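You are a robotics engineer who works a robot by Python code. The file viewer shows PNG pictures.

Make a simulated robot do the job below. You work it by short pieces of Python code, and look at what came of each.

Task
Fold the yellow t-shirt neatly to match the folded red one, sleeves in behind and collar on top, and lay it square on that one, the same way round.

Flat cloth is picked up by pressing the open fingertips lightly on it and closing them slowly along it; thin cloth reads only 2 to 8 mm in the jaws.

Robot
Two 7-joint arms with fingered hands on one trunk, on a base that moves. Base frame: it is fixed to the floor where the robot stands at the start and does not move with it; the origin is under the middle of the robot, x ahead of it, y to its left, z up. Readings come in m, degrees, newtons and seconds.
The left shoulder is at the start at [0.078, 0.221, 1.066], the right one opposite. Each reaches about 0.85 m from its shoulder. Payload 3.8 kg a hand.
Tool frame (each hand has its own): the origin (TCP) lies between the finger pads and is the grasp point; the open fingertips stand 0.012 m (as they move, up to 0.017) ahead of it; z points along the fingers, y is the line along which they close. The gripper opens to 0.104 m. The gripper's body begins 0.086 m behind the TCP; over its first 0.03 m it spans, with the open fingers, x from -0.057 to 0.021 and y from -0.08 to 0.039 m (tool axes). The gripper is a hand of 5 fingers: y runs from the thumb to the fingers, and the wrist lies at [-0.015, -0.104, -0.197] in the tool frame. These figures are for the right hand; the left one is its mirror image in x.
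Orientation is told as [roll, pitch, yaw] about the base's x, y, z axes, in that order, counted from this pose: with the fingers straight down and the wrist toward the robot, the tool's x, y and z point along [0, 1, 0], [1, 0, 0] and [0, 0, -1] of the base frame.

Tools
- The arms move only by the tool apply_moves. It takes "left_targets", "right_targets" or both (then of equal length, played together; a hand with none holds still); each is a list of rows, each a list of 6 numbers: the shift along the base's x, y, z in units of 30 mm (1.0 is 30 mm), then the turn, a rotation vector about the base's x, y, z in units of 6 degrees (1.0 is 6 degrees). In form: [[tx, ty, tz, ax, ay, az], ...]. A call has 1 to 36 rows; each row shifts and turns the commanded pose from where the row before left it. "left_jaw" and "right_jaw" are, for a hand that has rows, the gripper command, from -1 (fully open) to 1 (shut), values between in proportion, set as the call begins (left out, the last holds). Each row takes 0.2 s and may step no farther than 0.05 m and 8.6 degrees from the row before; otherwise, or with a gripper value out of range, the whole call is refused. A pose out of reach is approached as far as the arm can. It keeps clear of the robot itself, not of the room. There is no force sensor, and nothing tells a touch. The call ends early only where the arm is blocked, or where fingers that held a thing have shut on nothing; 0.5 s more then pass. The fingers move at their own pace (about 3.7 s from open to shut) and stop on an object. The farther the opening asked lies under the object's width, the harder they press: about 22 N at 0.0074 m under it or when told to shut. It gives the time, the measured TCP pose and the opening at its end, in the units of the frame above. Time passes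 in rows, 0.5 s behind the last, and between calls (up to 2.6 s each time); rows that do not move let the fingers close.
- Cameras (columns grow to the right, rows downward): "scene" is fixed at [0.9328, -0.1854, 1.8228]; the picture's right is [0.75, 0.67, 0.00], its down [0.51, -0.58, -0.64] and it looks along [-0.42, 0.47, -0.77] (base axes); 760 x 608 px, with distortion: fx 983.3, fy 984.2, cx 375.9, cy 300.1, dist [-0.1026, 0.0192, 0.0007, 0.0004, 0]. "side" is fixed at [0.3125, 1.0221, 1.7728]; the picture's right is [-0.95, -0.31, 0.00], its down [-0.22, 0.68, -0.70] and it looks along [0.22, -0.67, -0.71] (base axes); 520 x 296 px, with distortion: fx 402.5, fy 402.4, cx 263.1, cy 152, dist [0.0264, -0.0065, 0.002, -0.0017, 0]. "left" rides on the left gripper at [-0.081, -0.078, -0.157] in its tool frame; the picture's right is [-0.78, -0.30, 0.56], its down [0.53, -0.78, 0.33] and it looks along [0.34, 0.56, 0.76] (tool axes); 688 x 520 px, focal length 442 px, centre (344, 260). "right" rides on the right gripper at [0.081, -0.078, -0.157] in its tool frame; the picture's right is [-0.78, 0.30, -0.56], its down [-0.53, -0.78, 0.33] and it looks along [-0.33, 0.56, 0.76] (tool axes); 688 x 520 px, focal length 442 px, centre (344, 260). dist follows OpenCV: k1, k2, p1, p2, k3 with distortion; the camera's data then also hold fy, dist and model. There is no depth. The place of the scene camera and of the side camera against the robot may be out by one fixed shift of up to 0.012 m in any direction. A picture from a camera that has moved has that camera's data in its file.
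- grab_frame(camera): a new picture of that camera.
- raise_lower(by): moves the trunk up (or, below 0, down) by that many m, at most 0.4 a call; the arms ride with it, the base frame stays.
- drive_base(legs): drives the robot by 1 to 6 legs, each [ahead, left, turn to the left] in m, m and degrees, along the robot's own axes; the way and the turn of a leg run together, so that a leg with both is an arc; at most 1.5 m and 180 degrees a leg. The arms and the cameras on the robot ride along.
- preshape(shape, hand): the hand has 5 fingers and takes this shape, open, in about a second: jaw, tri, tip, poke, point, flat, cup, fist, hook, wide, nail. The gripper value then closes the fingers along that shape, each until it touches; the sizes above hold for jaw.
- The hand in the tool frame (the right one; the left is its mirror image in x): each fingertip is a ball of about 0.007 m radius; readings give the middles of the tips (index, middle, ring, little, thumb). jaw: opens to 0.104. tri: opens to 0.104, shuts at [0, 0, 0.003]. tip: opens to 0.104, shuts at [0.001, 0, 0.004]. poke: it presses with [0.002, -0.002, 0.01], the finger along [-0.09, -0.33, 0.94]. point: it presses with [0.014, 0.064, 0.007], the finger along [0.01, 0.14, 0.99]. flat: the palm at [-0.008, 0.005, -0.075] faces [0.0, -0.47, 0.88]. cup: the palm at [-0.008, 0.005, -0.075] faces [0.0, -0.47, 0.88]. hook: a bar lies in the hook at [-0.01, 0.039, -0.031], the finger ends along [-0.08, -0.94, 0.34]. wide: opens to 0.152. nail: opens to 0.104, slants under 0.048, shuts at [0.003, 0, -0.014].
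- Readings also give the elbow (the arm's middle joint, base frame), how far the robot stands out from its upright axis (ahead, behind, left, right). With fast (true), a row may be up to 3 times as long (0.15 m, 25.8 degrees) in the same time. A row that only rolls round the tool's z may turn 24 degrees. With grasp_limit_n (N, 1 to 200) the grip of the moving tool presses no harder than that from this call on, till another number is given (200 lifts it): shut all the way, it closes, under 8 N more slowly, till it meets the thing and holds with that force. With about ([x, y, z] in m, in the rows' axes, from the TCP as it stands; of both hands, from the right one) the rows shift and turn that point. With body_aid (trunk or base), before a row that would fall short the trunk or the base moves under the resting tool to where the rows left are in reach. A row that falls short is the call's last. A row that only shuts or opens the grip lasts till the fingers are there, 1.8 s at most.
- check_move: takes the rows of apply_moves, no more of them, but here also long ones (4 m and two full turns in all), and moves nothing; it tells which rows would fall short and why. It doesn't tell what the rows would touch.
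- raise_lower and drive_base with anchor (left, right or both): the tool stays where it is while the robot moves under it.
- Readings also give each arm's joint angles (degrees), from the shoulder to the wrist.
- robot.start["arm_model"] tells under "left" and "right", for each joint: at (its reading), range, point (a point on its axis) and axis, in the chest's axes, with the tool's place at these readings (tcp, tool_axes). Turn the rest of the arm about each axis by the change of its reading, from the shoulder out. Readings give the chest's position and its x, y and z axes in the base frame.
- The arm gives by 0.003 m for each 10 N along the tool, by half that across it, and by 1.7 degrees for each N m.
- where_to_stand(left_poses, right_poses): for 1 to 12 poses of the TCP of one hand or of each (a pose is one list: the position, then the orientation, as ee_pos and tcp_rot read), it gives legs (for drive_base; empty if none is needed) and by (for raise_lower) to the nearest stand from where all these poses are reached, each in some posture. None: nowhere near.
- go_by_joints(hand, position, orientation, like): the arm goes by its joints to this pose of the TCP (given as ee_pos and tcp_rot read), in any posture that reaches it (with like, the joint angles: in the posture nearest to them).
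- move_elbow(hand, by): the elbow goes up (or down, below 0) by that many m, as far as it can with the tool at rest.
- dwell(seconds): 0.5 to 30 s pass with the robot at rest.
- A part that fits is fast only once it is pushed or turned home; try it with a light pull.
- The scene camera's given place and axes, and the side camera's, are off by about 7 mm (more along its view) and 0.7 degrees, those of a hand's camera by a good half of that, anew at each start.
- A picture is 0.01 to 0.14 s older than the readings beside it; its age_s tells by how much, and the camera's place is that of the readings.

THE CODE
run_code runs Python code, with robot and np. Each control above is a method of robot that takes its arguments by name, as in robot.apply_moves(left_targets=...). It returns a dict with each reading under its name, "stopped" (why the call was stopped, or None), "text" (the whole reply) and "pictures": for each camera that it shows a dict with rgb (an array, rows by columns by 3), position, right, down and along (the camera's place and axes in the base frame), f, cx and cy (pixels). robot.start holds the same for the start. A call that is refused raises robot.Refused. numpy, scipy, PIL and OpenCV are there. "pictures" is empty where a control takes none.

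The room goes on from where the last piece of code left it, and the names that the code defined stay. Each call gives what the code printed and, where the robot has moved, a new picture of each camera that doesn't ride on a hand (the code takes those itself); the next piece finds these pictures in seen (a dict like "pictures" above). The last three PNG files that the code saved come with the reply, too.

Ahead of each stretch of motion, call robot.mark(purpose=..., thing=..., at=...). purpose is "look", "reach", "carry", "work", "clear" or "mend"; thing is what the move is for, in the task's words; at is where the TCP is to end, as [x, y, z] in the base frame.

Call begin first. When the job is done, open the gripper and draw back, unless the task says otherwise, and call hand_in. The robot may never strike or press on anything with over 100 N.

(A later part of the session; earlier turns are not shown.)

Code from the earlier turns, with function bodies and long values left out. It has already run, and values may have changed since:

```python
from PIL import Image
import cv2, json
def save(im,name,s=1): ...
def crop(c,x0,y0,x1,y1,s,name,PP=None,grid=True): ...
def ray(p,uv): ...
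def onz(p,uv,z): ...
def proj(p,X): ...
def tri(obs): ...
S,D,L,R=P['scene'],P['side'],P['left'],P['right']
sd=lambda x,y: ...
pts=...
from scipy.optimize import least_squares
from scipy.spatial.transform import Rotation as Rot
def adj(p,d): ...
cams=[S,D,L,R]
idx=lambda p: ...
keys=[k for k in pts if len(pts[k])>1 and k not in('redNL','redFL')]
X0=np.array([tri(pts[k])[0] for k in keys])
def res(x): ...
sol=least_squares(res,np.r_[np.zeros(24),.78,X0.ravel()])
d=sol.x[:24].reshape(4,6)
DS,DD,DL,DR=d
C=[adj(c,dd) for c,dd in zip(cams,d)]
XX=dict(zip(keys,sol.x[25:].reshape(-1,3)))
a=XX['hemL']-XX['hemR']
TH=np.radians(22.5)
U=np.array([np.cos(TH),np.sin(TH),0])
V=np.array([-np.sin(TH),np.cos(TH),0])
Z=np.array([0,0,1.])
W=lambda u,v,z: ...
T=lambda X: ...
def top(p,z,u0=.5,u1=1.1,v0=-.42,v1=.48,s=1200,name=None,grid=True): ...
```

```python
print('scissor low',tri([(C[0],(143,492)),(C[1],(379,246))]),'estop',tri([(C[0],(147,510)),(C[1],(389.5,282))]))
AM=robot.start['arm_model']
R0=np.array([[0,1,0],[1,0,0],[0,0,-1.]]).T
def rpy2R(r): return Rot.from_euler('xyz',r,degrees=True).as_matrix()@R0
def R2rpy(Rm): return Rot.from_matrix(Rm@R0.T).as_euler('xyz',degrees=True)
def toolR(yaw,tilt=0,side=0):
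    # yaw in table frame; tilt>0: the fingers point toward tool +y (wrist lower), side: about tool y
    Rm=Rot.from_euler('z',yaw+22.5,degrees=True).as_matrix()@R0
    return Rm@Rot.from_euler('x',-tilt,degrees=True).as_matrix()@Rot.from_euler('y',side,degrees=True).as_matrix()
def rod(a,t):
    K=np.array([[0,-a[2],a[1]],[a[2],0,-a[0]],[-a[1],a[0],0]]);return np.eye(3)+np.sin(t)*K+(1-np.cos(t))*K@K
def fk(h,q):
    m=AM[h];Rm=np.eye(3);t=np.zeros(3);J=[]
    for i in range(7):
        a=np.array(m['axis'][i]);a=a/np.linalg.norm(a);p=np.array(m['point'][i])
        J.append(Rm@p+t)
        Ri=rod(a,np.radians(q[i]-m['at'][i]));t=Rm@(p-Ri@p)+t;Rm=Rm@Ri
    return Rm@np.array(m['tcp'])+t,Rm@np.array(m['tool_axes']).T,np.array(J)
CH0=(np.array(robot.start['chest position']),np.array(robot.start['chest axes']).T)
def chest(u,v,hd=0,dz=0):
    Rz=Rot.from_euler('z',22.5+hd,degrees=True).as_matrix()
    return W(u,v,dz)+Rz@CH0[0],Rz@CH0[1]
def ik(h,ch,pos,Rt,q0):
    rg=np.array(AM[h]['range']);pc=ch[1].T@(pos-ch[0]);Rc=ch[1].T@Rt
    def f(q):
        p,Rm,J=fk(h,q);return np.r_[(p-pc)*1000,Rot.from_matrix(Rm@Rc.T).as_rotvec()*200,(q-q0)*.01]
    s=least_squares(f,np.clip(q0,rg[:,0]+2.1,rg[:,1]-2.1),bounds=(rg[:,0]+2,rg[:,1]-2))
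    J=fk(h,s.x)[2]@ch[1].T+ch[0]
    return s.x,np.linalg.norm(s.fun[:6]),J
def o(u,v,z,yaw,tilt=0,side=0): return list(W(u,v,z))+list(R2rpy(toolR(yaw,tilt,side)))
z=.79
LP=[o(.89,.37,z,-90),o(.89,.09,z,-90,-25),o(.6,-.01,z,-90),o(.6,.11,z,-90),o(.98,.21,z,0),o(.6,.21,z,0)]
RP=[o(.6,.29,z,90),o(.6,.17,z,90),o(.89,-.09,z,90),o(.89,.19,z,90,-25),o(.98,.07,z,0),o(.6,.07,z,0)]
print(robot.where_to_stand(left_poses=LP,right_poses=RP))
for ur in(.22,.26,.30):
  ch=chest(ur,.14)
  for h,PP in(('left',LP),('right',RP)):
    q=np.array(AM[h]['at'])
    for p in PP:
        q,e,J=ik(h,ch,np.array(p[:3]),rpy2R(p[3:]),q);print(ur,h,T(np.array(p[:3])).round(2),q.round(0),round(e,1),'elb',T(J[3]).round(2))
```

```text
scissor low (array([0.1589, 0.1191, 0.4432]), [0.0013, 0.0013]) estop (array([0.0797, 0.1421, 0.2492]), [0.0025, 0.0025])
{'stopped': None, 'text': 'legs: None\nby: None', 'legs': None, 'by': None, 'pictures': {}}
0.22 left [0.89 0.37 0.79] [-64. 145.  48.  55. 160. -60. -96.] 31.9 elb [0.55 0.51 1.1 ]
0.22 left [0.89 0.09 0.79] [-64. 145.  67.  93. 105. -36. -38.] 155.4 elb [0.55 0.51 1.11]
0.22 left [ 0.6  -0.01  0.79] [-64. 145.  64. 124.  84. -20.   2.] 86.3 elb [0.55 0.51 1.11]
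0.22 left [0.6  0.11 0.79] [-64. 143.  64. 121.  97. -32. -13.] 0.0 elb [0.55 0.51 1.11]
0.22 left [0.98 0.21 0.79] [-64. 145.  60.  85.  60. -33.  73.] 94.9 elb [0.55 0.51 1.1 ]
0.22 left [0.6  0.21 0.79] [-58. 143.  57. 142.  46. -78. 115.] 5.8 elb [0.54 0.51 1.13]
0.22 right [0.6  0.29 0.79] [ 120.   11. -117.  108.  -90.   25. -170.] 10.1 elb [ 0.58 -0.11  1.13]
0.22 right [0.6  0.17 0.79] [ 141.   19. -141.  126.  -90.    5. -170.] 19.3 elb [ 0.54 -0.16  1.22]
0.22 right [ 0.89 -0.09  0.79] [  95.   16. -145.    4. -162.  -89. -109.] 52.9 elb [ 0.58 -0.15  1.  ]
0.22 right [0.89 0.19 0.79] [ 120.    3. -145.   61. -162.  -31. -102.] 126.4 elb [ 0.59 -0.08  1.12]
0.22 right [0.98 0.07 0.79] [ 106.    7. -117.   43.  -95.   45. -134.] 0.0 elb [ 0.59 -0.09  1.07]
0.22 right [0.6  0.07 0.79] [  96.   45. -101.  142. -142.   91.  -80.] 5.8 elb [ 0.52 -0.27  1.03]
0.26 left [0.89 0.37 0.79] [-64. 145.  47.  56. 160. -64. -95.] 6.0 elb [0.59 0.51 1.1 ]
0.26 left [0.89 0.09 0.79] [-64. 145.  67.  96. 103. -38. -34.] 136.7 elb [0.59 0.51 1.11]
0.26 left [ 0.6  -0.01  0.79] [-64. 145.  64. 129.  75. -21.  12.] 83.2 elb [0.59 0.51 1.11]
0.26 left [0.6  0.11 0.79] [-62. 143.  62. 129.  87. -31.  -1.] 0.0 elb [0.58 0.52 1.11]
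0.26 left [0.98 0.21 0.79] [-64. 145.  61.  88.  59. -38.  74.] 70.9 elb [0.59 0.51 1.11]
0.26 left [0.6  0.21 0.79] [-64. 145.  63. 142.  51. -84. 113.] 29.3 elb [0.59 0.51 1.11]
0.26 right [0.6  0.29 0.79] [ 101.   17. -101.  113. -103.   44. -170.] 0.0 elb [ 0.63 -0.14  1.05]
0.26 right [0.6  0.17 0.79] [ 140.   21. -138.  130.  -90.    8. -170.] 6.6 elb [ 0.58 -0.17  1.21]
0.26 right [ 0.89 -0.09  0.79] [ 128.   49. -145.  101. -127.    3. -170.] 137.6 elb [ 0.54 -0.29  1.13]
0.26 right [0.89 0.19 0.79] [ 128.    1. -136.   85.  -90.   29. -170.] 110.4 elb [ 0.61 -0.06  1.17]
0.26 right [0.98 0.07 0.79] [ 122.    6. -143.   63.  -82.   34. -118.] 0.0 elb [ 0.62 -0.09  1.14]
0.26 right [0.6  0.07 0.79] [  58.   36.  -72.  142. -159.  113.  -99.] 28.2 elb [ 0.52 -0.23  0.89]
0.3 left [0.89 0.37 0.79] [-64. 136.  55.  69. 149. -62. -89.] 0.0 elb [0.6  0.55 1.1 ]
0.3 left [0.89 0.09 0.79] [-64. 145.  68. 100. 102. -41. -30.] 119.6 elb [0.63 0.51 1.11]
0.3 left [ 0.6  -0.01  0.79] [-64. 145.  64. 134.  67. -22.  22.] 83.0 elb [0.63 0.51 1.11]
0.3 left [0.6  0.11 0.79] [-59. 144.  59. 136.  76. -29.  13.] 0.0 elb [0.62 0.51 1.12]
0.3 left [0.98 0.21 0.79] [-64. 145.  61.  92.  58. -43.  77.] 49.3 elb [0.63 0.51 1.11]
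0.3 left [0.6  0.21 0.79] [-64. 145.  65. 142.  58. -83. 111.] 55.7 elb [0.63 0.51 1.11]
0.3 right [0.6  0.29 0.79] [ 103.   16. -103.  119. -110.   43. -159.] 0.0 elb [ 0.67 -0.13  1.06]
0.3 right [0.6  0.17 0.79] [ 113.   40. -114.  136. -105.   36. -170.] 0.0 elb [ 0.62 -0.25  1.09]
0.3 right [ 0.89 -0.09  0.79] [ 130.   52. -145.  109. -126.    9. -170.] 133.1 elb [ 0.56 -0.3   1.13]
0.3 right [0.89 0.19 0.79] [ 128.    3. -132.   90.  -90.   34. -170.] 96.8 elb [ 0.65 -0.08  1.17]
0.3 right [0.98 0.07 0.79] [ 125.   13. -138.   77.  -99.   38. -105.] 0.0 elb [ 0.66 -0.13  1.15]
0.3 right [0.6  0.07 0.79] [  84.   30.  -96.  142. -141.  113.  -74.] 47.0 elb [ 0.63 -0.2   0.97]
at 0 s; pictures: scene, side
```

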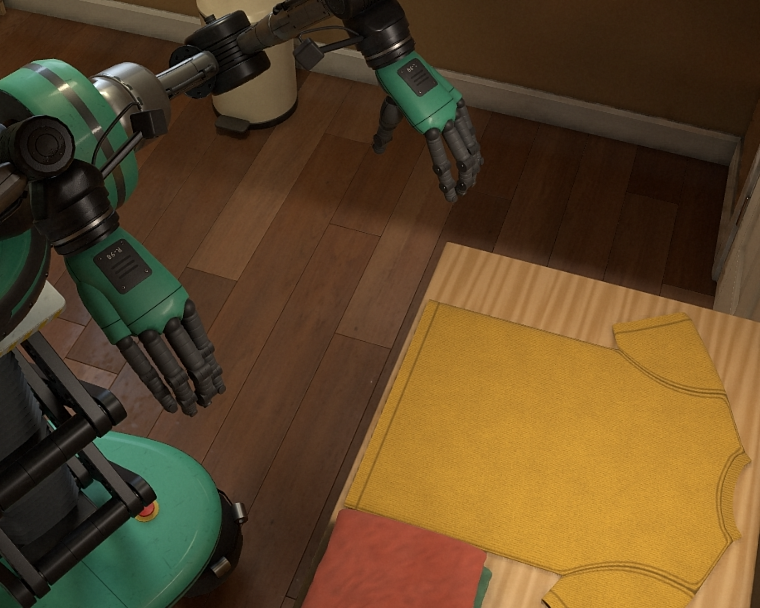

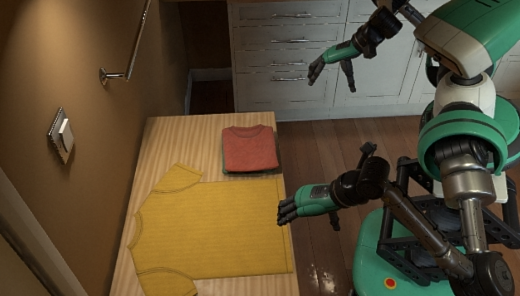

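```python
rng=np.random.default_rng(0)
def fkJ(h,q):
    m=AM[h];Rm=np.eye(3);t=np.zeros(3);J=[];A=[]
    for i in range(7):
        a=AX[h][i];p=PT[h][i]
        J.append(Rm@p+t);A.append(Rm@a)
        Ri=rod(a,np.radians(q[i]-m['at'][i]));t=Rm@(p-Ri@p)+t;Rm=Rm@Ri
    return Rm@np.array(m['tcp'])+t,Rm@TA[h],np.array(J),np.array(A)
AX={h:np.array(AM[h]['axis'])/np.linalg.norm(AM[h]['axis'],axis=1)[:,None] for h in AM}
PT={h:np.array(AM[h]['point']) for h in AM}
TA={h:Rot.from_matrix(np.array(AM[h]['tool_axes']).T).as_matrix() for h in AM}
RG=np.array(AM['left']['range']);MID=RG.mean(1);HALF=(RG[:,1]-RG[:,0])/2
def ik2(h,ch,pos,Rt,q0,it=60,null=1.):
    pc=ch[1].T@(pos-ch[0]);Rc=ch[1].T@Rt;q=np.array(q0,float)
    for k in range(it):
        p,Rm,J,A=fkJ(h,q)
        e=np.r_[pc-p,.2*cv2.Rodrigues(Rc@Rm.T)[0].ravel()]
        Jm=np.vstack([np.cross(A,p-J).T,.2*A.T])
        Ji=Jm.T@np.linalg.inv(Jm@Jm.T+1e-4*np.eye(6))
        g=-((q-MID)/HALF)**5*.3*null*(k<it-8)
        dq=Ji@e+(np.eye(7)-Ji@Jm)@g
        dq*=min(1,.3/max(1e-9,abs(dq).max()))
        q=np.clip(q+np.degrees(dq),RG[:,0],RG[:,1])
    return q,np.linalg.norm(e)*1000,J@ch[1].T+ch[0]
SEEDS=[np.array(s,float) for s in([70,40,-70,80,-90,60,-90],[70,40,-70,80,90,-60,90],[70,40,-70,80,-90,-60,90],[70,40,-70,80,90,60,-90],[60,30,-40,60,0,60,0],[60,30,-40,60,0,-60,0],[60,30,-40,60,-150,60,0],[60,30,-40,60,150,-60,0])]
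def best(h,ch,p,show=False):
    out=[]
    for s in SEEDS:
        q,e,J=ik2(h,ch,np.array(p[:3]),rpy2R(p[3:]),s)
        out.append((e>1,round(e) if e>1 else -np.min(HALF-abs(q-MID)),q,J))
    out.sort(key=lambda x:x[:2]);return out
import time;t=time.time()
for ur in(.22,.28):
  ch=chest(ur,.14)
  for h,PP in(('left',LP),('right',RP)):
    for p in PP:
        b=best(h,ch,p);print(ur,h,T(np.array(p[:3])).round(2),round(b[0][1]),b[0][2].round(0),'elb',T(b[0][3][3]).round(2),'|',[round(x[1]) for x in b])
print(time.time()-t)
```

```text
0.22 left [0.89 0.37 0.79] -13 [ 95.  18. -82.  15. -60.  87.  83.] elb [0.58 0.42 1.03] | [-13, -13, -13, -12, -12, -12, -12, 369]
0.22 left [0.89 0.09 0.79] 30 [ 97.  -9. -86.  26.  92. -76. -56.] elb [0.56 0.24 1.04] | [30, 32, 32, 32, 32, 35, 36, 235]
0.22 left [ 0.6  -0.01  0.79] -38 [ 73.  15. -74. 106.  67. -67.  -7.] elb [0.55 0.41 0.92] | [-38, -38, -38, -38, -11, -10, 27, 358]
0.22 left [0.6  0.11 0.79] -23 [ 65.  37. -66. 121.  74. -68. -17.] elb [0.5  0.52 0.92] | [-23, -23, -23, -23, -15, -4, 72, 413]
0.22 left [0.98 0.21 0.79] -32 [ 100.    9. -101.   43. -109.   51. -135.] elb [0.59 0.38 1.04] | [-32, -32, -32, -32, -30, -28, -27, 1]
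0.22 left [0.6  0.21 0.79] 0 [  17.   17.  -39.  144.  -10. -107.   38.] elb [0.34 0.43 0.78] | [0, 0, 0, 0, 0, 0, 0, 0]
0.22 right [0.6  0.29 0.79] -38 [ 73.  15. -74. 106.  67. -67.  -7.] elb [ 0.55 -0.13  0.93] | [-38, -38, -38, -38, -11, -10, 27, 357]
0.22 right [0.6  0.17 0.79] -23 [ 66.  37. -66. 121.  74. -68. -17.] elb [ 0.5  -0.24  0.92] | [-23, -23, -23, -23, -15, -4, 71, 414]
0.22 right [ 0.89 -0.09  0.79] -13 [ 92.  17. -56.  15.  95. -90. -96.] elb [ 0.58 -0.14  1.02] | [-13, -13, -13, -13, -13, -13, -13, 382]
0.22 right [0.89 0.19 0.79] 30 [ 101.   -9. -100.   27.  107.  -72.  -57.] elb [0.56 0.04 1.04] | [30, 31, 32, 32, 32, 35, 36, 256]
0.22 right [0.98 0.07 0.79] -32 [ 100.    9. -101.   43. -109.   51. -135.] elb [ 0.59 -0.1   1.04] | [-32, -32, -32, -32, -30, -28, -27, 0]
0.22 right [0.6  0.07 0.79] 0 [   6.    2.  -34.  144.  158.  102. -158.] elb [ 0.28 -0.08  0.77] | [0, 0, 0, 0, 0, 0, 0, 0]
0.28 left [0.89 0.37 0.79] -40 [ 93.  44. -85.  61. -59.  75. 100.] elb [0.58 0.54 1.02] | [-40, -40, -35, -32, -31, -31, -30, 332]
0.28 left [0.89 0.09 0.79] -17 [ 97.  -6. -88.  36. -87.  79. 131.] elb [0.64 0.3  1.04] | [-17, -17, -17, -16, -16, -16, -2, 239]
0.28 left [ 0.6  -0.01  0.79] -28 [ 71.  16. -78. 116.  61. -68.   3.] elb [0.6  0.42 0.92] | [-28, -28, -28, -28, -28, -13, -7, 305]
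0.28 left [0.6  0.11 0.79] -12 [ 62.  40. -67. 132.  67. -69.  -8.] elb [0.55 0.53 0.91] | [-12, -12, -12, -12, -12, -4, 12, 385]
0.28 left [0.98 0.21 0.79] -45 [ 87.  22. -77.  70.  45. -66.  53.] elb [0.63 0.44 0.99] | [-45, -45, -44, -44, -41, -39, -36, 1]
0.28 left [0.6  0.21 0.79] 64 [-10.   2. -41. 144. -34. -98.  19.] elb [0.26 0.35 0.79] | [64, 64, 64, 65, 66, 67, 72, 72]
0.28 right [0.6  0.29 0.79] -28 [ 71.  16. -78. 116.  61. -68.   3.] elb [ 0.6  -0.14  0.92] | [-28, -28, -28, -28, -28, -13, -7, 305]
0.28 right [0.6  0.17 0.79] -12 [  36.   25.  -44.  132. -125.   90.  160.] elb [ 0.48 -0.18  0.82] | [-12, -12, -12, -12, -12, -4, 11, 386]
0.28 right [ 0.89 -0.09  0.79] -40 [ 93.  44. -85.  61. -59.  75. 100.] elb [ 0.58 -0.26  1.02] | [-40, -40, -35, -32, -31, -31, -30, 332]
0.28 right [0.89 0.19 0.79] -17 [ 97.  -6. -88.  36. -87.  79. 131.] elb [ 0.64 -0.02  1.04] | [-17, -17, -16, -16, -16, -16, 3, 239]
0.28 right [0.98 0.07 0.79] -45 [ 87.  22. -77.  70.  45. -66.  53.] elb [ 0.63 -0.16  0.99] | [-45, -45, -44, -44, -41, -39, -36, 1]
0.28 right [0.6  0.07 0.79] 63 [  -6.    6.  -42.  144.  149.  100. -156.] elb [ 0.28 -0.09  0.78] | [63, 64, 64, 64, 66, 67, 72, 72]
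1.9130949974060059
at 0 s; pictures: none, as the robot has not moved
```

```python
for uv in [(110,431),(150,438),(185,453),(210,476),(221,505),(218,545),(200,575),(170,605)]:
    print('scene',onz(C[0],uv,.21).round(3))
for uv in [(240,512),(241,540),(222,568)]:
    print('wheel',onz(C[0],uv,.10).round(3))
for uv in [(378,209),(365,217),(356,240),(352,270),(357,292)]:
    print('side',onz(C[1],uv,.21).round(3))
crop('left',400,360,620,500,4,'a.png')
crop('right',160,270,400,400,4,'b.png')
for uv in [(557,424),(566,432),(560,444)]: print(T(onz(C[2],uv,0)).round(3))
```

```text
scene [-0.123  0.212  0.21 ]
scene [-0.052  0.254  0.21 ]
scene [0.023 0.278 0.21 ]
scene [0.095 0.276 0.21 ]
scene [0.154 0.249 0.21 ]
scene [0.209 0.192 0.21 ]
scene [0.227 0.132 0.21 ]
scene [0.23 0.06 0.21]
wheel [0.14  0.293 0.1  ]
wheel [0.184 0.254 0.1  ]
wheel [0.199 0.191 0.1  ]
side [ 0.161 -0.239  0.21 ]
side [ 0.213 -0.173  0.21 ]
side [ 0.233 -0.036  0.21 ]
side [0.226 0.114 0.21 ]
side [0.191 0.203 0.21 ]
[0.611 0.363 0.   ]
[0.588 0.363 0.   ]
[0.581 0.393 0.   ]
at 0 s; pictures: a.png, b.png
```

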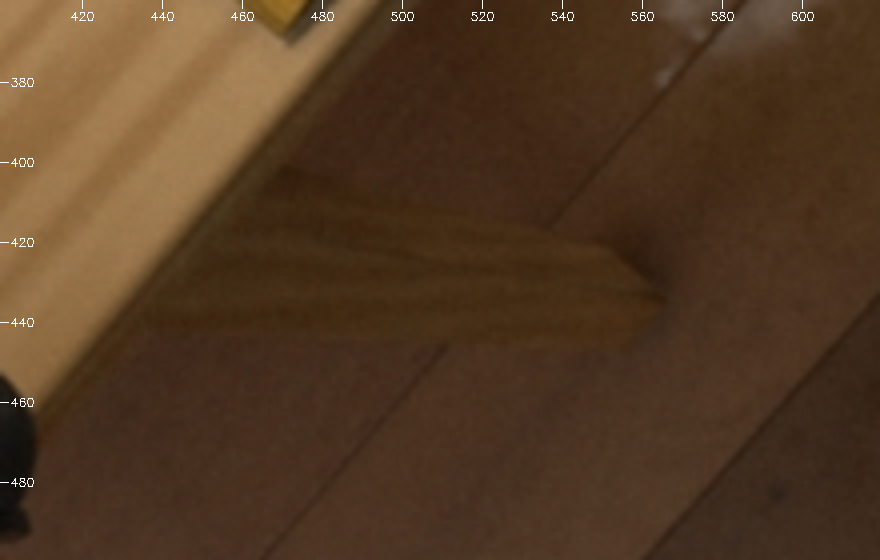

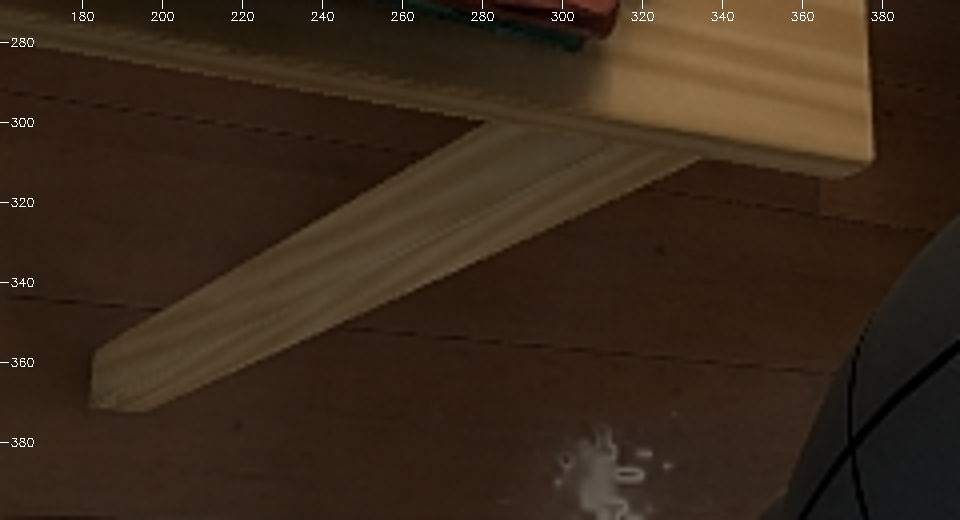

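```python
g=W(.28,.135,0)
robot.mark(purpose="reach",thing="yellow t-shirt",at=[float(x) for x in W(.66,.62,1.02)])
# arc leg: chord g, turn 22.4 deg
a=np.radians(22.4);M=np.array([[np.sin(a),-(1-np.cos(a))],[1-np.cos(a),np.sin(a)]])/a
leg=np.linalg.solve(M,g[:2]);print(g,leg)
r=robot.drive_base(legs=[[float(leg[0]),float(leg[1]),22.4]])
print(r['text'])
x,y,hd=r['robot x, y, heading'];print(T(np.array([x,y,0])),hd)
```

```text
[0.20702401 0.2318751  0.        ] [0.2497066  0.18844573]
time: 3.0
left_ee_pos: [0.3714, 0.827, 1.0198]
left_tcp_rot: [0.2, -0.5, 22.7]
left_width: 0.1035
left_shape: jaw
left_fingertips: [[-0.0061, 0.0579, 0.0024], [0.0103, 0.0593, 0.0045], [0.0276, 0.0604, -0.0003], [0.0432, 0.0561, -0.0189], [-0.0001, -0.0587, 0.0018]]
left_joint angles: [-29.2, 67.9, 83.1, 117.9, 87.5, -93.3, 5.8]
left_elbow: [0.035, 0.7061, 1.003]
right_ee_pos: [0.5647, 0.4695, 1.0906]
right_tcp_rot: [-0.2, 0.4, 23.1]
right_width: 0.1037
right_shape: jaw
right_fingertips: [[0.0061, 0.0578, 0.0026], [-0.0112, 0.0584, 0.004], [-0.0272, 0.0588, -0.0003], [-0.0425, 0.0572, -0.0188], [0.0001, -0.0598, 0.0021]]
right_joint angles: [134.4, 12.7, -78.7, 102.6, -93.6, 100.9, -91.6]
right_elbow: [0.606, 0.1211, 1.2191]
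trunk travel left (down, up): [-0.153, 0.303]
robot x, y, heading: [0.2063, 0.2346, 22.6]
stands out: [0.5, 0.39, 0.56, 0.36]
chest position: [0.2431, 0.249, 1.0747]
chest axes: [[0.8962, 0.3739, -0.2388], [-0.3851, 0.9229, -0.0006], [0.2202, 0.0925, 0.9711]]
[0.28037388 0.13779455 0.        ] 22.6
at 3 s; pictures: scene, side
```

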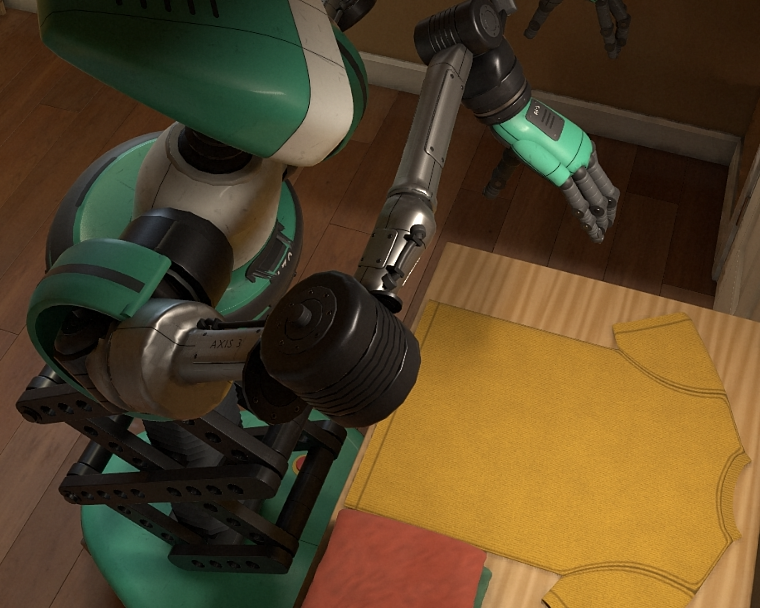

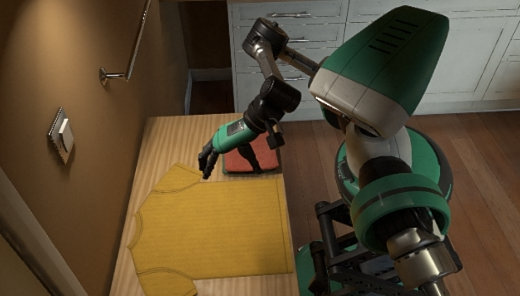

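```python
st=r
def grab(c): return robot.grab_frame(camera=c)['pictures'][c]
P1={c:grab(c) for c in('left','right')}
save(P1['left']['rgb'],'l.png');save(P1['right']['rgb'],'r.png')
def CH(st): return (np.array(st['chest position']),np.array(st['chest axes']).T)
ch=CH(st)
for h,ps,s in(('left',[o(.885,.355,.90,-90),o(.885,.355,.79,-90),o(.885,.23,.90,-90,-10),o(.885,.12,.795,-90,-25),o(.6,0,.79,-90),o(.6,.08,.79,-90,30)],[93,44,-85,61,121,-75,-80]),('right',[o(.592,.28,.90,90),o(.592,.28,.79,90),o(.592,.2,.8,90,30),o(.885,-.075,.79,90),o(.885,.16,.795,90,-25)],[71,16,-78,116,61,-68,3])):
    q=np.array(s,float)
    for p in ps:
        q,e,J=ik2(h,ch,np.array(p[:3]),rpy2R(p[3:]),q);print(h,T(np.array(p[:3])).round(3),q.round(0),round(e,1),'elb',T(J[3]).round(2),'wr',T(J[5]).round(2))
print(toolR(0,30)[:,2]@U)
```

```text
left [0.885 0.355 0.9  ] [ 93.  43. -64.  66. 110. -89. -67.] 0.0 elb [0.59 0.54 1.03] wr [0.9  0.46 1.1 ]
left [0.885 0.355 0.79 ] [ 79.  41. -59.  64. 103. -83. -74.] 0.0 elb [0.58 0.53 0.98] wr [0.9  0.46 0.99]
left [0.885 0.23  0.9  ] [ 98.  28. -72.  68. 101. -85. -51.] 0.0 elb [0.63 0.47 1.05] wr [0.9  0.3  1.11]
left [0.885 0.12  0.795] [ 94.   3. -81.  49.  86. -82. -46.] 0.0 elb [0.65 0.34 1.02] wr [0.9  0.13 1.02]
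left [ 0.6  -0.    0.79] [ 77.  20. -82. 118.  64. -63.   5.] 0.0 elb [0.61 0.43 0.94] wr [0.61 0.1  0.99]
left [0.6  0.08 0.79] [ 48.  52. -65. 131.  86. -33. -38.] 0.0 elb [0.48 0.57 0.9 ] wr [0.61 0.27 0.91]
right [0.592 0.28  0.9  ] [ 95.  18. -78. 120.  80. -66.  13.] 0.0 elb [ 0.64 -0.14  1.03] wr [0.61 0.18 1.1 ]
right [0.592 0.28  0.79 ] [ 78.  19. -83. 119.  63. -63.   7.] 0.0 elb [ 0.62 -0.15  0.94] wr [0.61 0.18 0.99]
right [0.592 0.2   0.8  ] [ 51.  52. -68. 133.  83. -32. -33.] 0.0 elb [ 0.49 -0.3   0.91] wr [0.61 0.01 0.92]
right [ 0.885 -0.075  0.79 ] [ 78.  41. -59.  65. 102. -82. -73.] 0.0 elb [ 0.58 -0.26  0.98] wr [ 0.9  -0.18  0.99]
right [0.885 0.16  0.795] [ 94.   2. -80.  48.  85. -82. -45.] 0.0 elb [ 0.65 -0.06  1.02] wr [0.9  0.15 1.02]
0.4999999999999999
at 3 s; pictures: l.png, r.png
```

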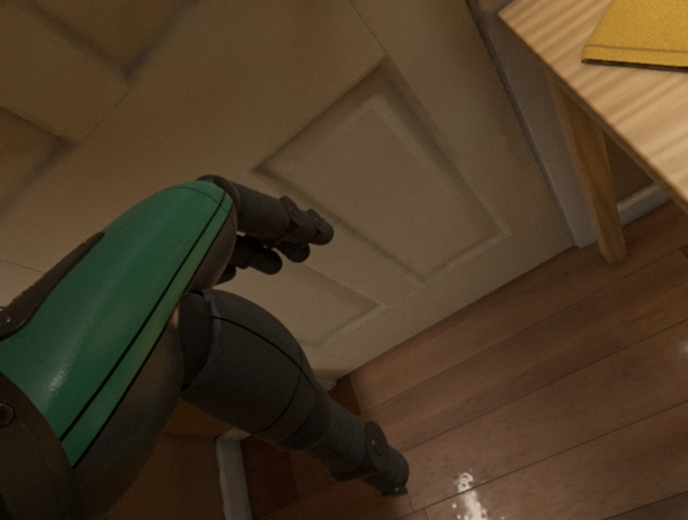

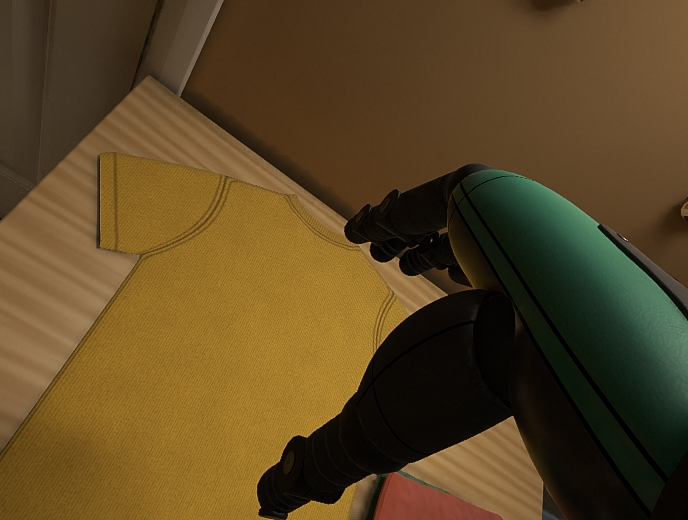

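```python
QL=[93,43,-64,66,110,-89,-67];QR=[95,18,-78,120,80,-66,13]
for h,q1 in(('left',QL),('right',QR)):
    q0=np.array(st[h+'_joint angles'])
    for s in np.linspace(0,1,9):
        p,Rm,J,A=fkJ(h,q0+(np.array(q1)-q0)*s);print(h,T(ch[1]@p+ch[0]).round(2),'elb',T(ch[1]@J[3]+ch[0]).round(2),'wr',T(ch[1]@J[5]+ch[0]).round(2))
def poseof(st,h): return np.array(st[h+'_ee_pos']),rpy2R(st[h+'_tcp_rot'])
def rows_between(p0,R0_,p1,R1,n):
    dp=(p1-p0)/n/.03;dr=np.degrees(Rot.from_matrix(R1@R0_.T).as_rotvec())/n/6
    return [[float(x) for x in np.r_[dp,dr]] for _ in range(n)]
rl=rows_between(*poseof(st,'left'),W(.885,.355,.9),toolR(-90),12)
rr=rows_between(*poseof(st,'right'),W(.592,.28,.9),toolR(90),12)
print(robot.check_move(left_targets=rl,right_targets=rr)['text'])
```

```text
left [0.66 0.62 1.02] elb [0.3  0.64 1.  ] wr [0.55 0.64 1.22]
left [0.68 0.62 0.98] elb [0.32 0.63 0.97] wr [0.58 0.67 1.17]
left [0.71 0.59 0.94] elb [0.35 0.63 0.94] wr [0.62 0.69 1.12]
left [0.74 0.55 0.91] elb [0.39 0.61 0.93] wr [0.67 0.68 1.08]
left [0.78 0.5  0.89] elb [0.44 0.6  0.92] wr [0.73 0.65 1.05]
left [0.81 0.44 0.89] elb [0.48 0.59 0.93] wr [0.79 0.6  1.04]
left [0.84 0.39 0.89] elb [0.53 0.57 0.95] wr [0.84 0.55 1.05]
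left [0.86 0.36 0.89] elb [0.56 0.55 0.99] wr [0.88 0.5  1.07]
left [0.89 0.35 0.91] elb [0.59 0.54 1.03] wr [0.9  0.46 1.1 ]
right [0.7  0.22 1.09] elb [ 0.61 -0.12  1.22] wr [0.6  0.2  1.29]
right [0.61 0.29 1.06] elb [ 0.62 -0.12  1.2 ] wr [0.61 0.2  1.26]
right [0.52 0.35 1.1 ] elb [ 0.63 -0.13  1.17] wr [0.62 0.2  1.24]
right [0.51 0.38 1.17] elb [ 0.64 -0.13  1.15] wr [0.62 0.19 1.21]
right [0.56 0.4  1.22] elb [ 0.64 -0.13  1.13] wr [0.62 0.19 1.19]
right [0.64 0.41 1.2 ] elb [ 0.65 -0.14  1.1 ] wr [0.62 0.19 1.16]
right [0.69 0.39 1.11] elb [ 0.65 -0.14  1.08] wr [0.62 0.18 1.14]
right [0.67 0.35 0.99] elb [ 0.65 -0.14  1.05] wr [0.62 0.18 1.12]
right [0.6  0.28 0.9 ] elb [ 0.64 -0.15  1.03] wr [0.61 0.17 1.1 ]
every row is in reach
left fingertips at the last pose, as now bent (base frame): [[0.699, 0.61, 0.898], [0.715, 0.615, 0.897], [0.731, 0.621, 0.901], [0.744, 0.629, 0.92], [0.659, 0.72, 0.899]]
right fingertips at the last pose, as now bent (base frame): [[0.412, 0.536, 0.897], [0.427, 0.543, 0.896], [0.443, 0.549, 0.9], [0.458, 0.553, 0.919], [0.462, 0.43, 0.898]]
at 3 s; pictures: scene, side
```

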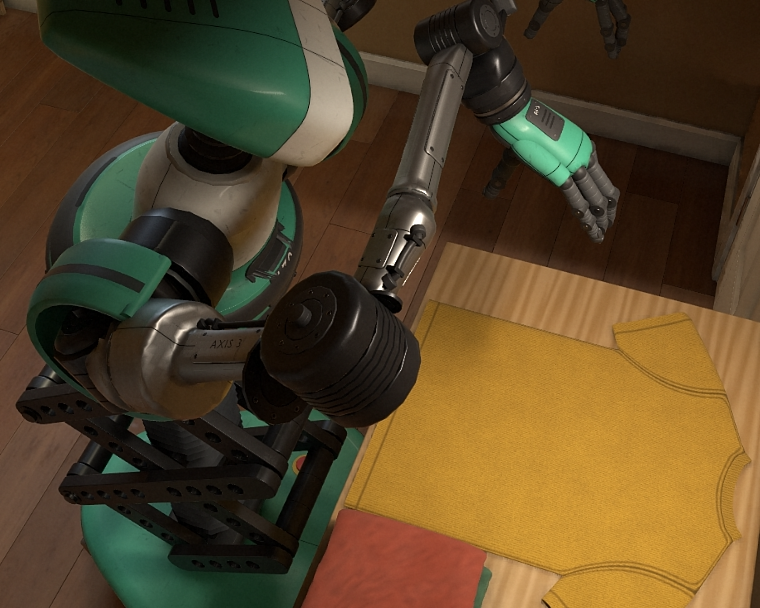

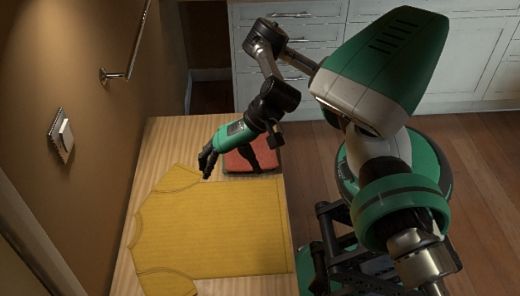

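```python
fl=lambda a:[float(x) for x in a]
p=o(.592,.28,.90,90)
robot.mark(purpose="reach",thing="yellow t-shirt, left hem corner",at=fl(W(.592,.28,.79)))
st=robot.go_by_joints(hand='right',position=fl(p[:3]),orientation=fl(p[3:]),like=QR)
print(st['stopped'],st['time'],st['right_joint angles'])
p=o(.885,.355,.90,-90)
robot.mark(purpose="reach",thing="yellow t-shirt, left sleeve",at=fl(W(.885,.355,.79)))
st=robot.go_by_joints(hand='left',position=fl(p[:3]),orientation=fl(p[3:]),like=QL)
print(st['text'])
P2={c:grab(c) for c in('left','right')}
save(P2['left']['rgb'],'l.png');save(P2['right']['rgb'],'r.png')
```

```text
None 7.2 [93.6, 17.3, -76.8, 120.4, 79.1, -67.3, 12.4]
time: 11.4
left_ee_pos: [0.6818, 0.6667, 0.8993]
left_tcp_rot: [0.0, -0.2, -67.6]
left_width: 0.1037
left_shape: jaw
left_fingertips: [[-0.0061, 0.0579, 0.0024], [0.0103, 0.0593, 0.0045], [0.0276, 0.0604, -0.0003], [0.0432, 0.0561, -0.0189], [-0.0001, -0.0587, 0.0018]]
left_joint angles: [91.3, 42.7, -62.2, 65.9, 108.3, -89.7, -67.1]
left_elbow: [0.3369, 0.7211, 1.029]
right_ee_pos: [0.4402, 0.4853, 0.8999]
right_tcp_rot: [0.2, -0.1, 112.5]
right_width: 0.1039
right_shape: jaw
right_fingertips: [[0.0061, 0.0578, 0.0026], [-0.0112, 0.0584, 0.004], [-0.0272, 0.0588, -0.0003], [-0.0425, 0.0572, -0.0188], [0.0001, -0.0598, 0.0021]]
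right_joint angles: [93.6, 17.3, -76.8, 120.3, 79.2, -67.2, 12.3]
right_elbow: [0.6489, 0.1141, 1.0221]
trunk travel left (down, up): [-0.153, 0.303]
robot x, y, heading: [0.2063, 0.2345, 22.5]
stands out: [0.67, 0.39, 0.47, 0.36]
chest position: [0.2431, 0.2483, 1.0752]
chest axes: [[0.8962, 0.3739, -0.2386], [-0.3851, 0.9229, -0.0001], [0.2202, 0.092, 0.9711]]
at 11 s; pictures: scene, side, l.png, r.png
```

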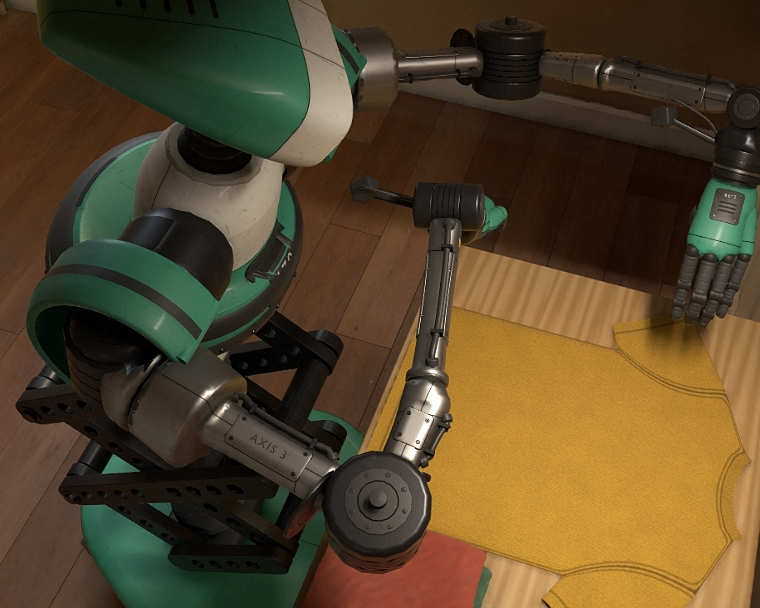

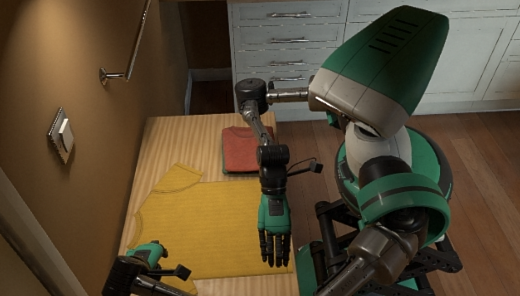

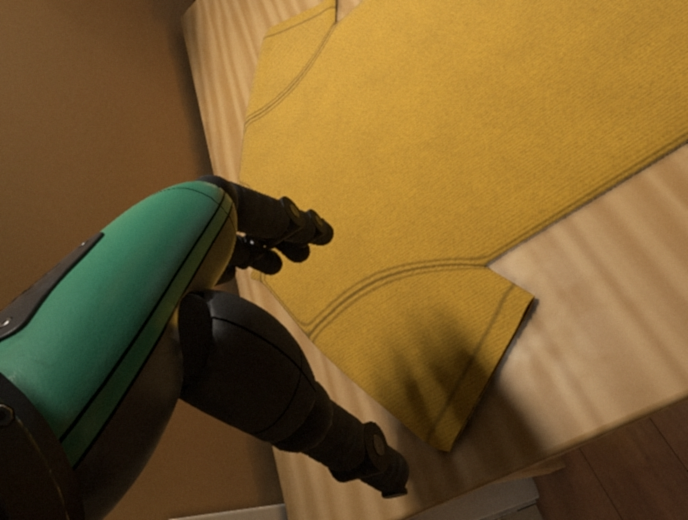

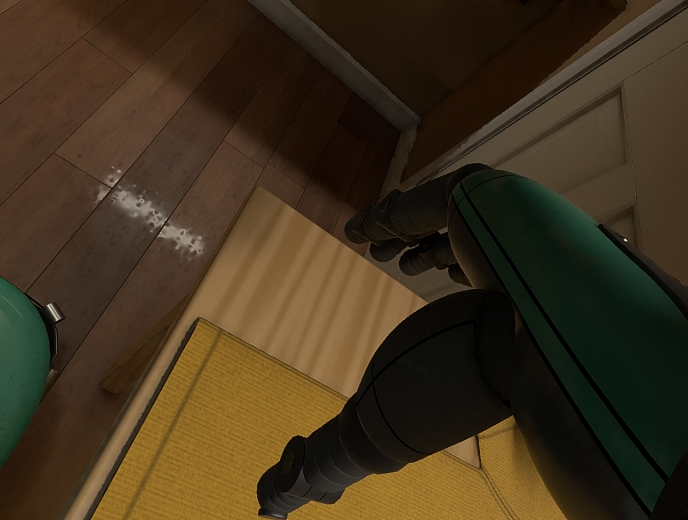

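```python
cmd={h:poseof(st,h) for h in('left','right')}
cmd['left']=(W(.885,.355,.90),toolR(-90));cmd['right']=(W(.592,.28,.90),toolR(90))
def mkrows(h,path):
    p,Rm=cmd[h];rows=[]
    for q,Rq in path:
        rows.append(fl(np.r_[(q-p)/.03,np.degrees(Rot.from_matrix(Rq@Rm.T).as_rotvec())/6]));p,Rm=q,Rq
    return rows
def lin(a,b,n,ease=False):
    rv=Rot.from_matrix(b[1]@a[1].T).as_rotvec();out=[]
    for i in range(1,n+1):
        s=i/n
        if ease: s=(1-np.cos(np.pi*s))/2
        out.append((a[0]+(b[0]-a[0])*s,Rot.from_rotvec(rv*s).as_matrix()@a[1]))
    return out
def PZ(u,v,z,yaw,tilt=0,side=0): return (W(u,v,z),toolR(yaw,tilt,side))
def show(st):
    print('t',st['time'],'stopped',st['stopped'])
    for h in('left','right'):
        p,Rm=poseof(st,h)
        print(h,'uvz',T(p).round(4),'err mm',((T(p)-T(cmd[h][0]))*1000).round(1),'rot err',np.degrees(Rot.from_matrix(Rm@cmd[h][1].T).as_rotvec()).round(1),'w',st[h+'_width'],'q',np.round(st[h+'_joint angles']))
        print('   tips',st[h+'_fingertips'])
def go(left=None,right=None,lw=None,rw=None,check=False,**kw):
    global st
    k=dict(kw)
    if left: k['left_targets']=mkrows('left',left)
    if right: k['right_targets']=mkrows('right',right)
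    if check:
        print(robot.check_move(**k)['text']);return
    if lw is not None: k['left_jaw']=float(1-lw/.052)
    if rw is not None: k['right_jaw']=float(1-rw/.052)
    st=robot.apply_moves(**k)
    if left: cmd['left']=left[-1]
    if right: cmd['right']=right[-1]
    show(st);return st
def hands(s=1):
    PP={c:grab(c) for c in('left','right')}
    for c in PP: PP[c]['tool']=poseof(st,c)
    save(PP['left']['rgb'],'l.png',s);save(PP['right']['rgb'],'r.png',s);return PP
robot.mark(purpose="reach",thing="yellow t-shirt, left sleeve and hem corner",at=fl(W(.885,.352,.79)))
go(lin(cmd['left'],PZ(.885,.352,.818,-90),10,True),lin(cmd['right'],PZ(.592,.278,.818,90),10,True),lw=.045,rw=.036)
P3=hands(1.5)
```

```text
t 13.8 stopped None
left uvz [0.8849 0.3518 0.817 ] err mm [-0.1 -0.2 -1. ] rot err [-0.1 -0.   0. ] w 0.0445 q [ 83.  42. -62.  66. 106. -83. -72.]
   tips [[-0.0055, 0.0294, 0.004], [0.0107, 0.0298, 0.0045], [0.0273, 0.0304, 0.0004], [0.0424, 0.0334, -0.0118], [0.0005, -0.0301, 0.0038]]
right uvz [0.593  0.278  0.8177] err mm [ 1.   0.  -0.3] rot err [0.1 0.3 0. ] w 0.0377 q [ 86.  20. -85. 120.  69. -61.  10.]
   tips [[0.0061, 0.0248, 0.0044], [-0.0109, 0.0251, 0.0025], [-0.0265, 0.0257, -0.0009], [-0.0435, 0.029, -0.0115], [0.0006, -0.026, 0.0032]]
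at 14 s; pictures: scene, side, l.png, r.png
```

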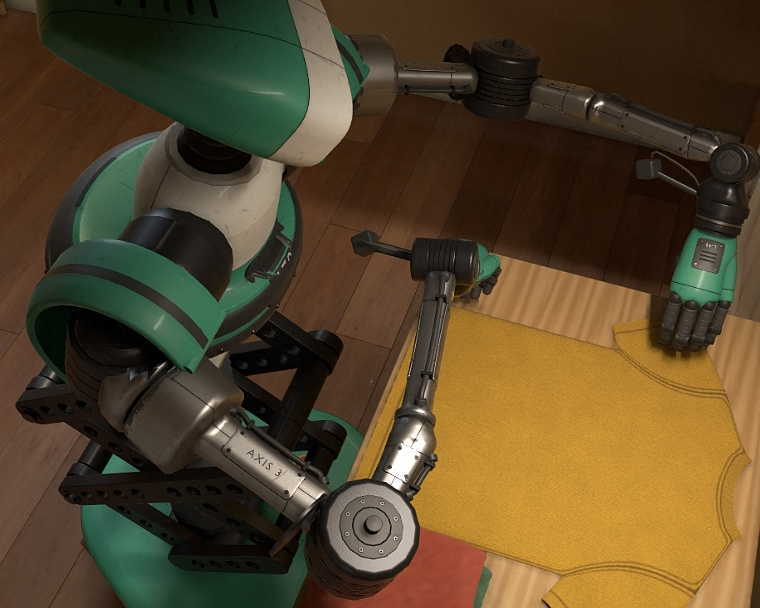

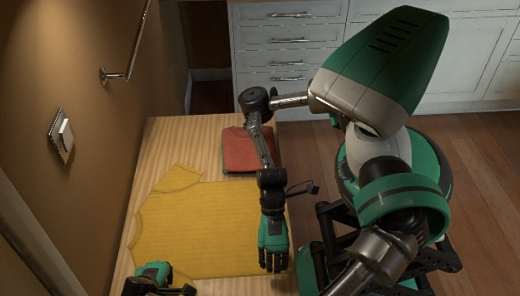

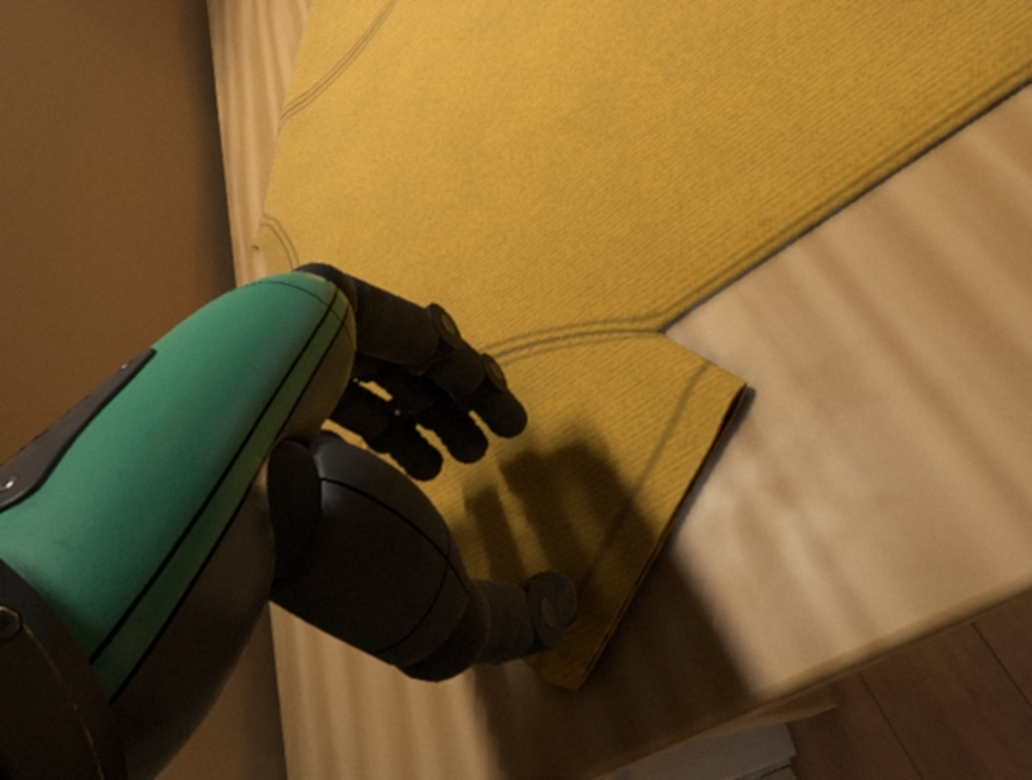

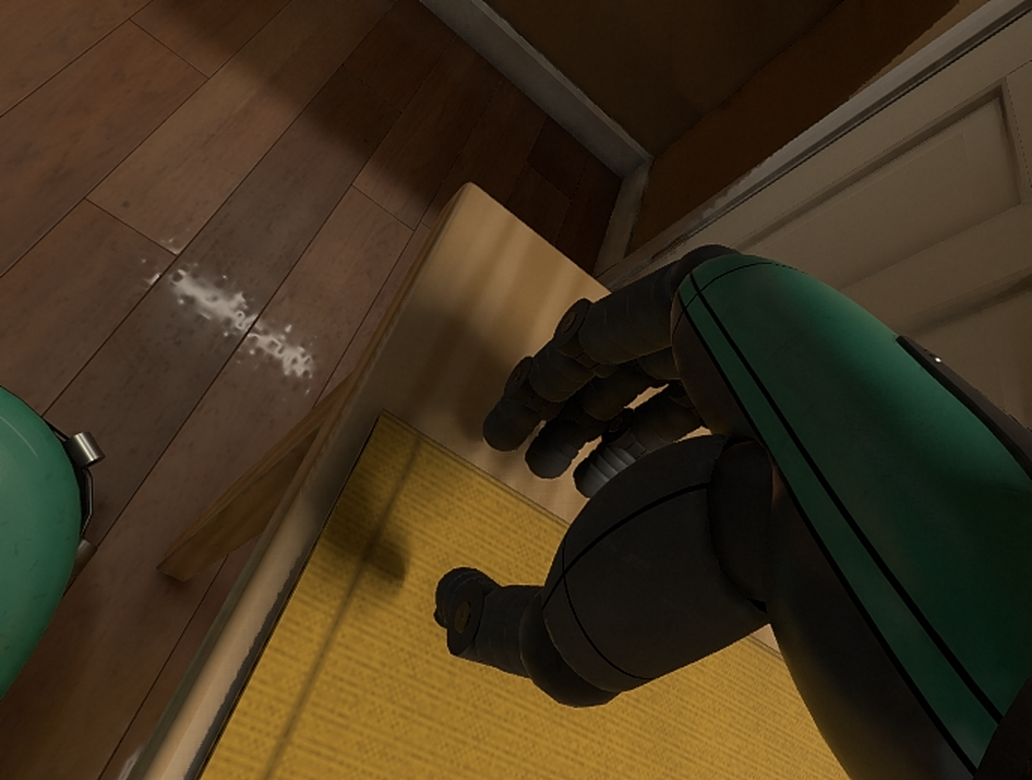

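```python
f15=lambda x,y:((x+.5)/1.5-.5,(y+.5)/1.5-.5)
for nm,h,a,b in [('cuff low','left',(533.5,296.5),f15(746,384)),('pit','left',(487,265.5),f15(664,331)),('tip','left',(447,451),f15(578,689)),('hem','right',(198.5,317.5),f15(382,410)),('tab','right',(260,185),f15(468,181))]:
    X,e=tri([(P2[h],a),(P3[h],b)]);print(nm,T(X).round(4),e)
def ncc(pa,pb,z,box):
    a=top(pa,z,*box,s=1500,grid=False).astype('f4').mean(2);b=top(pb,z,*box,s=1500,grid=False).astype('f4').mean(2)
    hp=lambda x:cv2.GaussianBlur(x,(0,0),1)/(cv2.GaussianBlur(x,(0,0),6)+1)-1
    a=hp(a);b=hp(b);a-=a.mean();b-=b.mean();return (a*b).sum()/np.sqrt((a*a).sum()*(b*b).sum())
zs=np.arange(.765,.795,.001)
for h,box in(('left',(.80,.865,.26,.37)),('right',(.562,.61,.20,.245)),('right',(.562,.60,.28,.33))):
    c=[ncc(P2[h],P3[h],z,box) for z in zs];print(h,zs[np.argmax(c)],np.round(c,2))
top(P3['left'],.779,.78,1.0,.2,.45,3000,'a.png');top(P3['right'],.779,.53,.72,.18,.43,3000,'b.png');
```

```text
cuff low [0.8172 0.3317 0.7733] [0.0001, 0.0001]
pit [0.8317 0.2962 0.7709] [0.0002, 0.0002]
tip [0.9121 0.3904 0.7673] [0.0004, 0.0004]
hem [0.5508 0.2979 0.7912] [0.0004, 0.0004]
tab [0.5424 0.4178 0.7801] [0.0009, 0.0009]
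left 0.774 [0.75 0.79 0.83 0.86 0.89 0.91 0.93 0.95 0.96 0.97 0.96 0.96 0.94 0.92
 0.9  0.87 0.83 0.79 0.75 0.7  0.66 0.61 0.57 0.52 0.48 0.43 0.39 0.35
 0.31 0.27 0.24]
right 0.794 [0.11 0.12 0.13 0.14 0.14 0.15 0.16 0.16 0.17 0.18 0.18 0.19 0.19 0.2
 0.21 0.21 0.22 0.22 0.23 0.23 0.23 0.24 0.24 0.24 0.24 0.25 0.25 0.25
 0.25 0.25 0.25]
right 0.788 [-0.08 -0.06 -0.05 -0.03 -0.    0.02  0.05  0.07  0.1   0.13  0.14  0.17
  0.18  0.2   0.21  0.23  0.25  0.26  0.28  0.29  0.3   0.31  0.31  0.31
  0.31  0.29  0.28  0.26  0.24  0.22  0.21]
at 14 s; pictures: a.png, b.png
```

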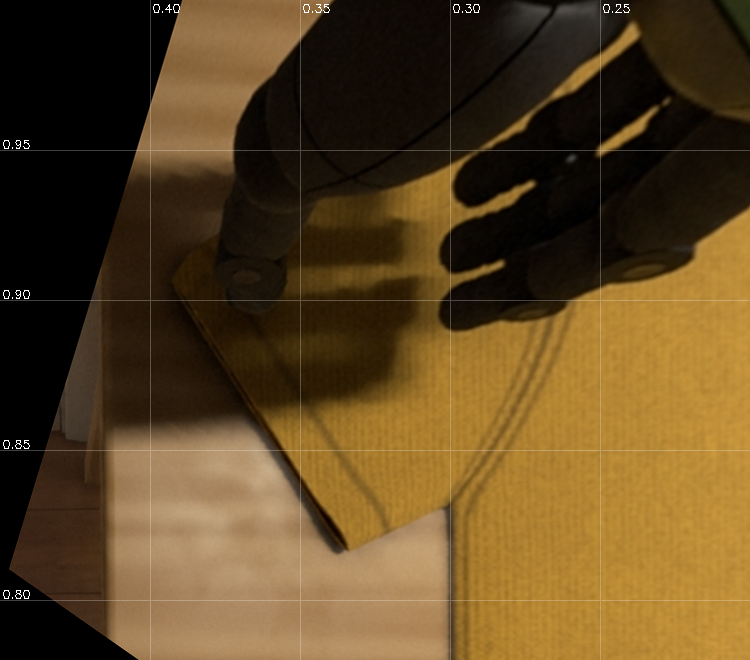

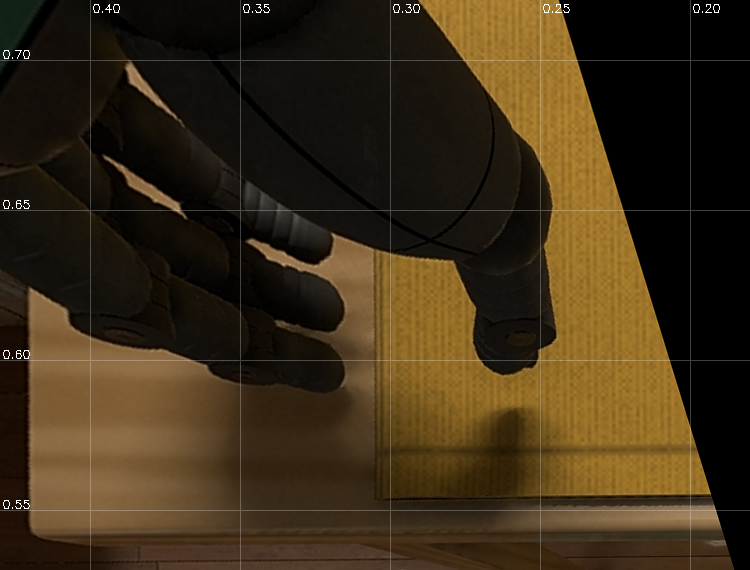

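```python
def tipsW(st,h):
    p,Rm=poseof(st,h);return p+np.array(st[h+'_fingertips'])@Rm.T
def overlay(pic,X,box,s,name,r=.007):
    x0,y0,x1,y1=box
    a=np.array(Image.fromarray(pic['rgb'][y0:y1,x0:x1]).resize(((x1-x0)*s,(y1-y0)*s),Image.BICUBIC))
    a=(255*(a/255.)**.55).astype('u1')
    for Xi,uv in zip(X,proj(pic,X)):
        rr=pic['f']*r/np.linalg.norm(Xi-pic['position'])*s
        cv2.circle(a,(int((uv[0]-x0+.5)*s),int((uv[1]-y0+.5)*s)),int(rr),(255,0,0),1)
    Image.fromarray(a).save(name)
overlay(P3['left'],tipsW(st,'left'),(230,220,430,470),4,'a.png')
overlay(P3['right'],tipsW(st,'right'),(240,220,440,470),4,'b.png')
P3['scene']=grab('scene');P3['side']=grab('side')
overlay(adj(P3['scene'],DS),np.r_[tipsW(st,'left'),tipsW(st,'right')],(440,250,740,380),4,'c.png')
```

```text
at 14 s; pictures: a.png, b.png, c.png
```

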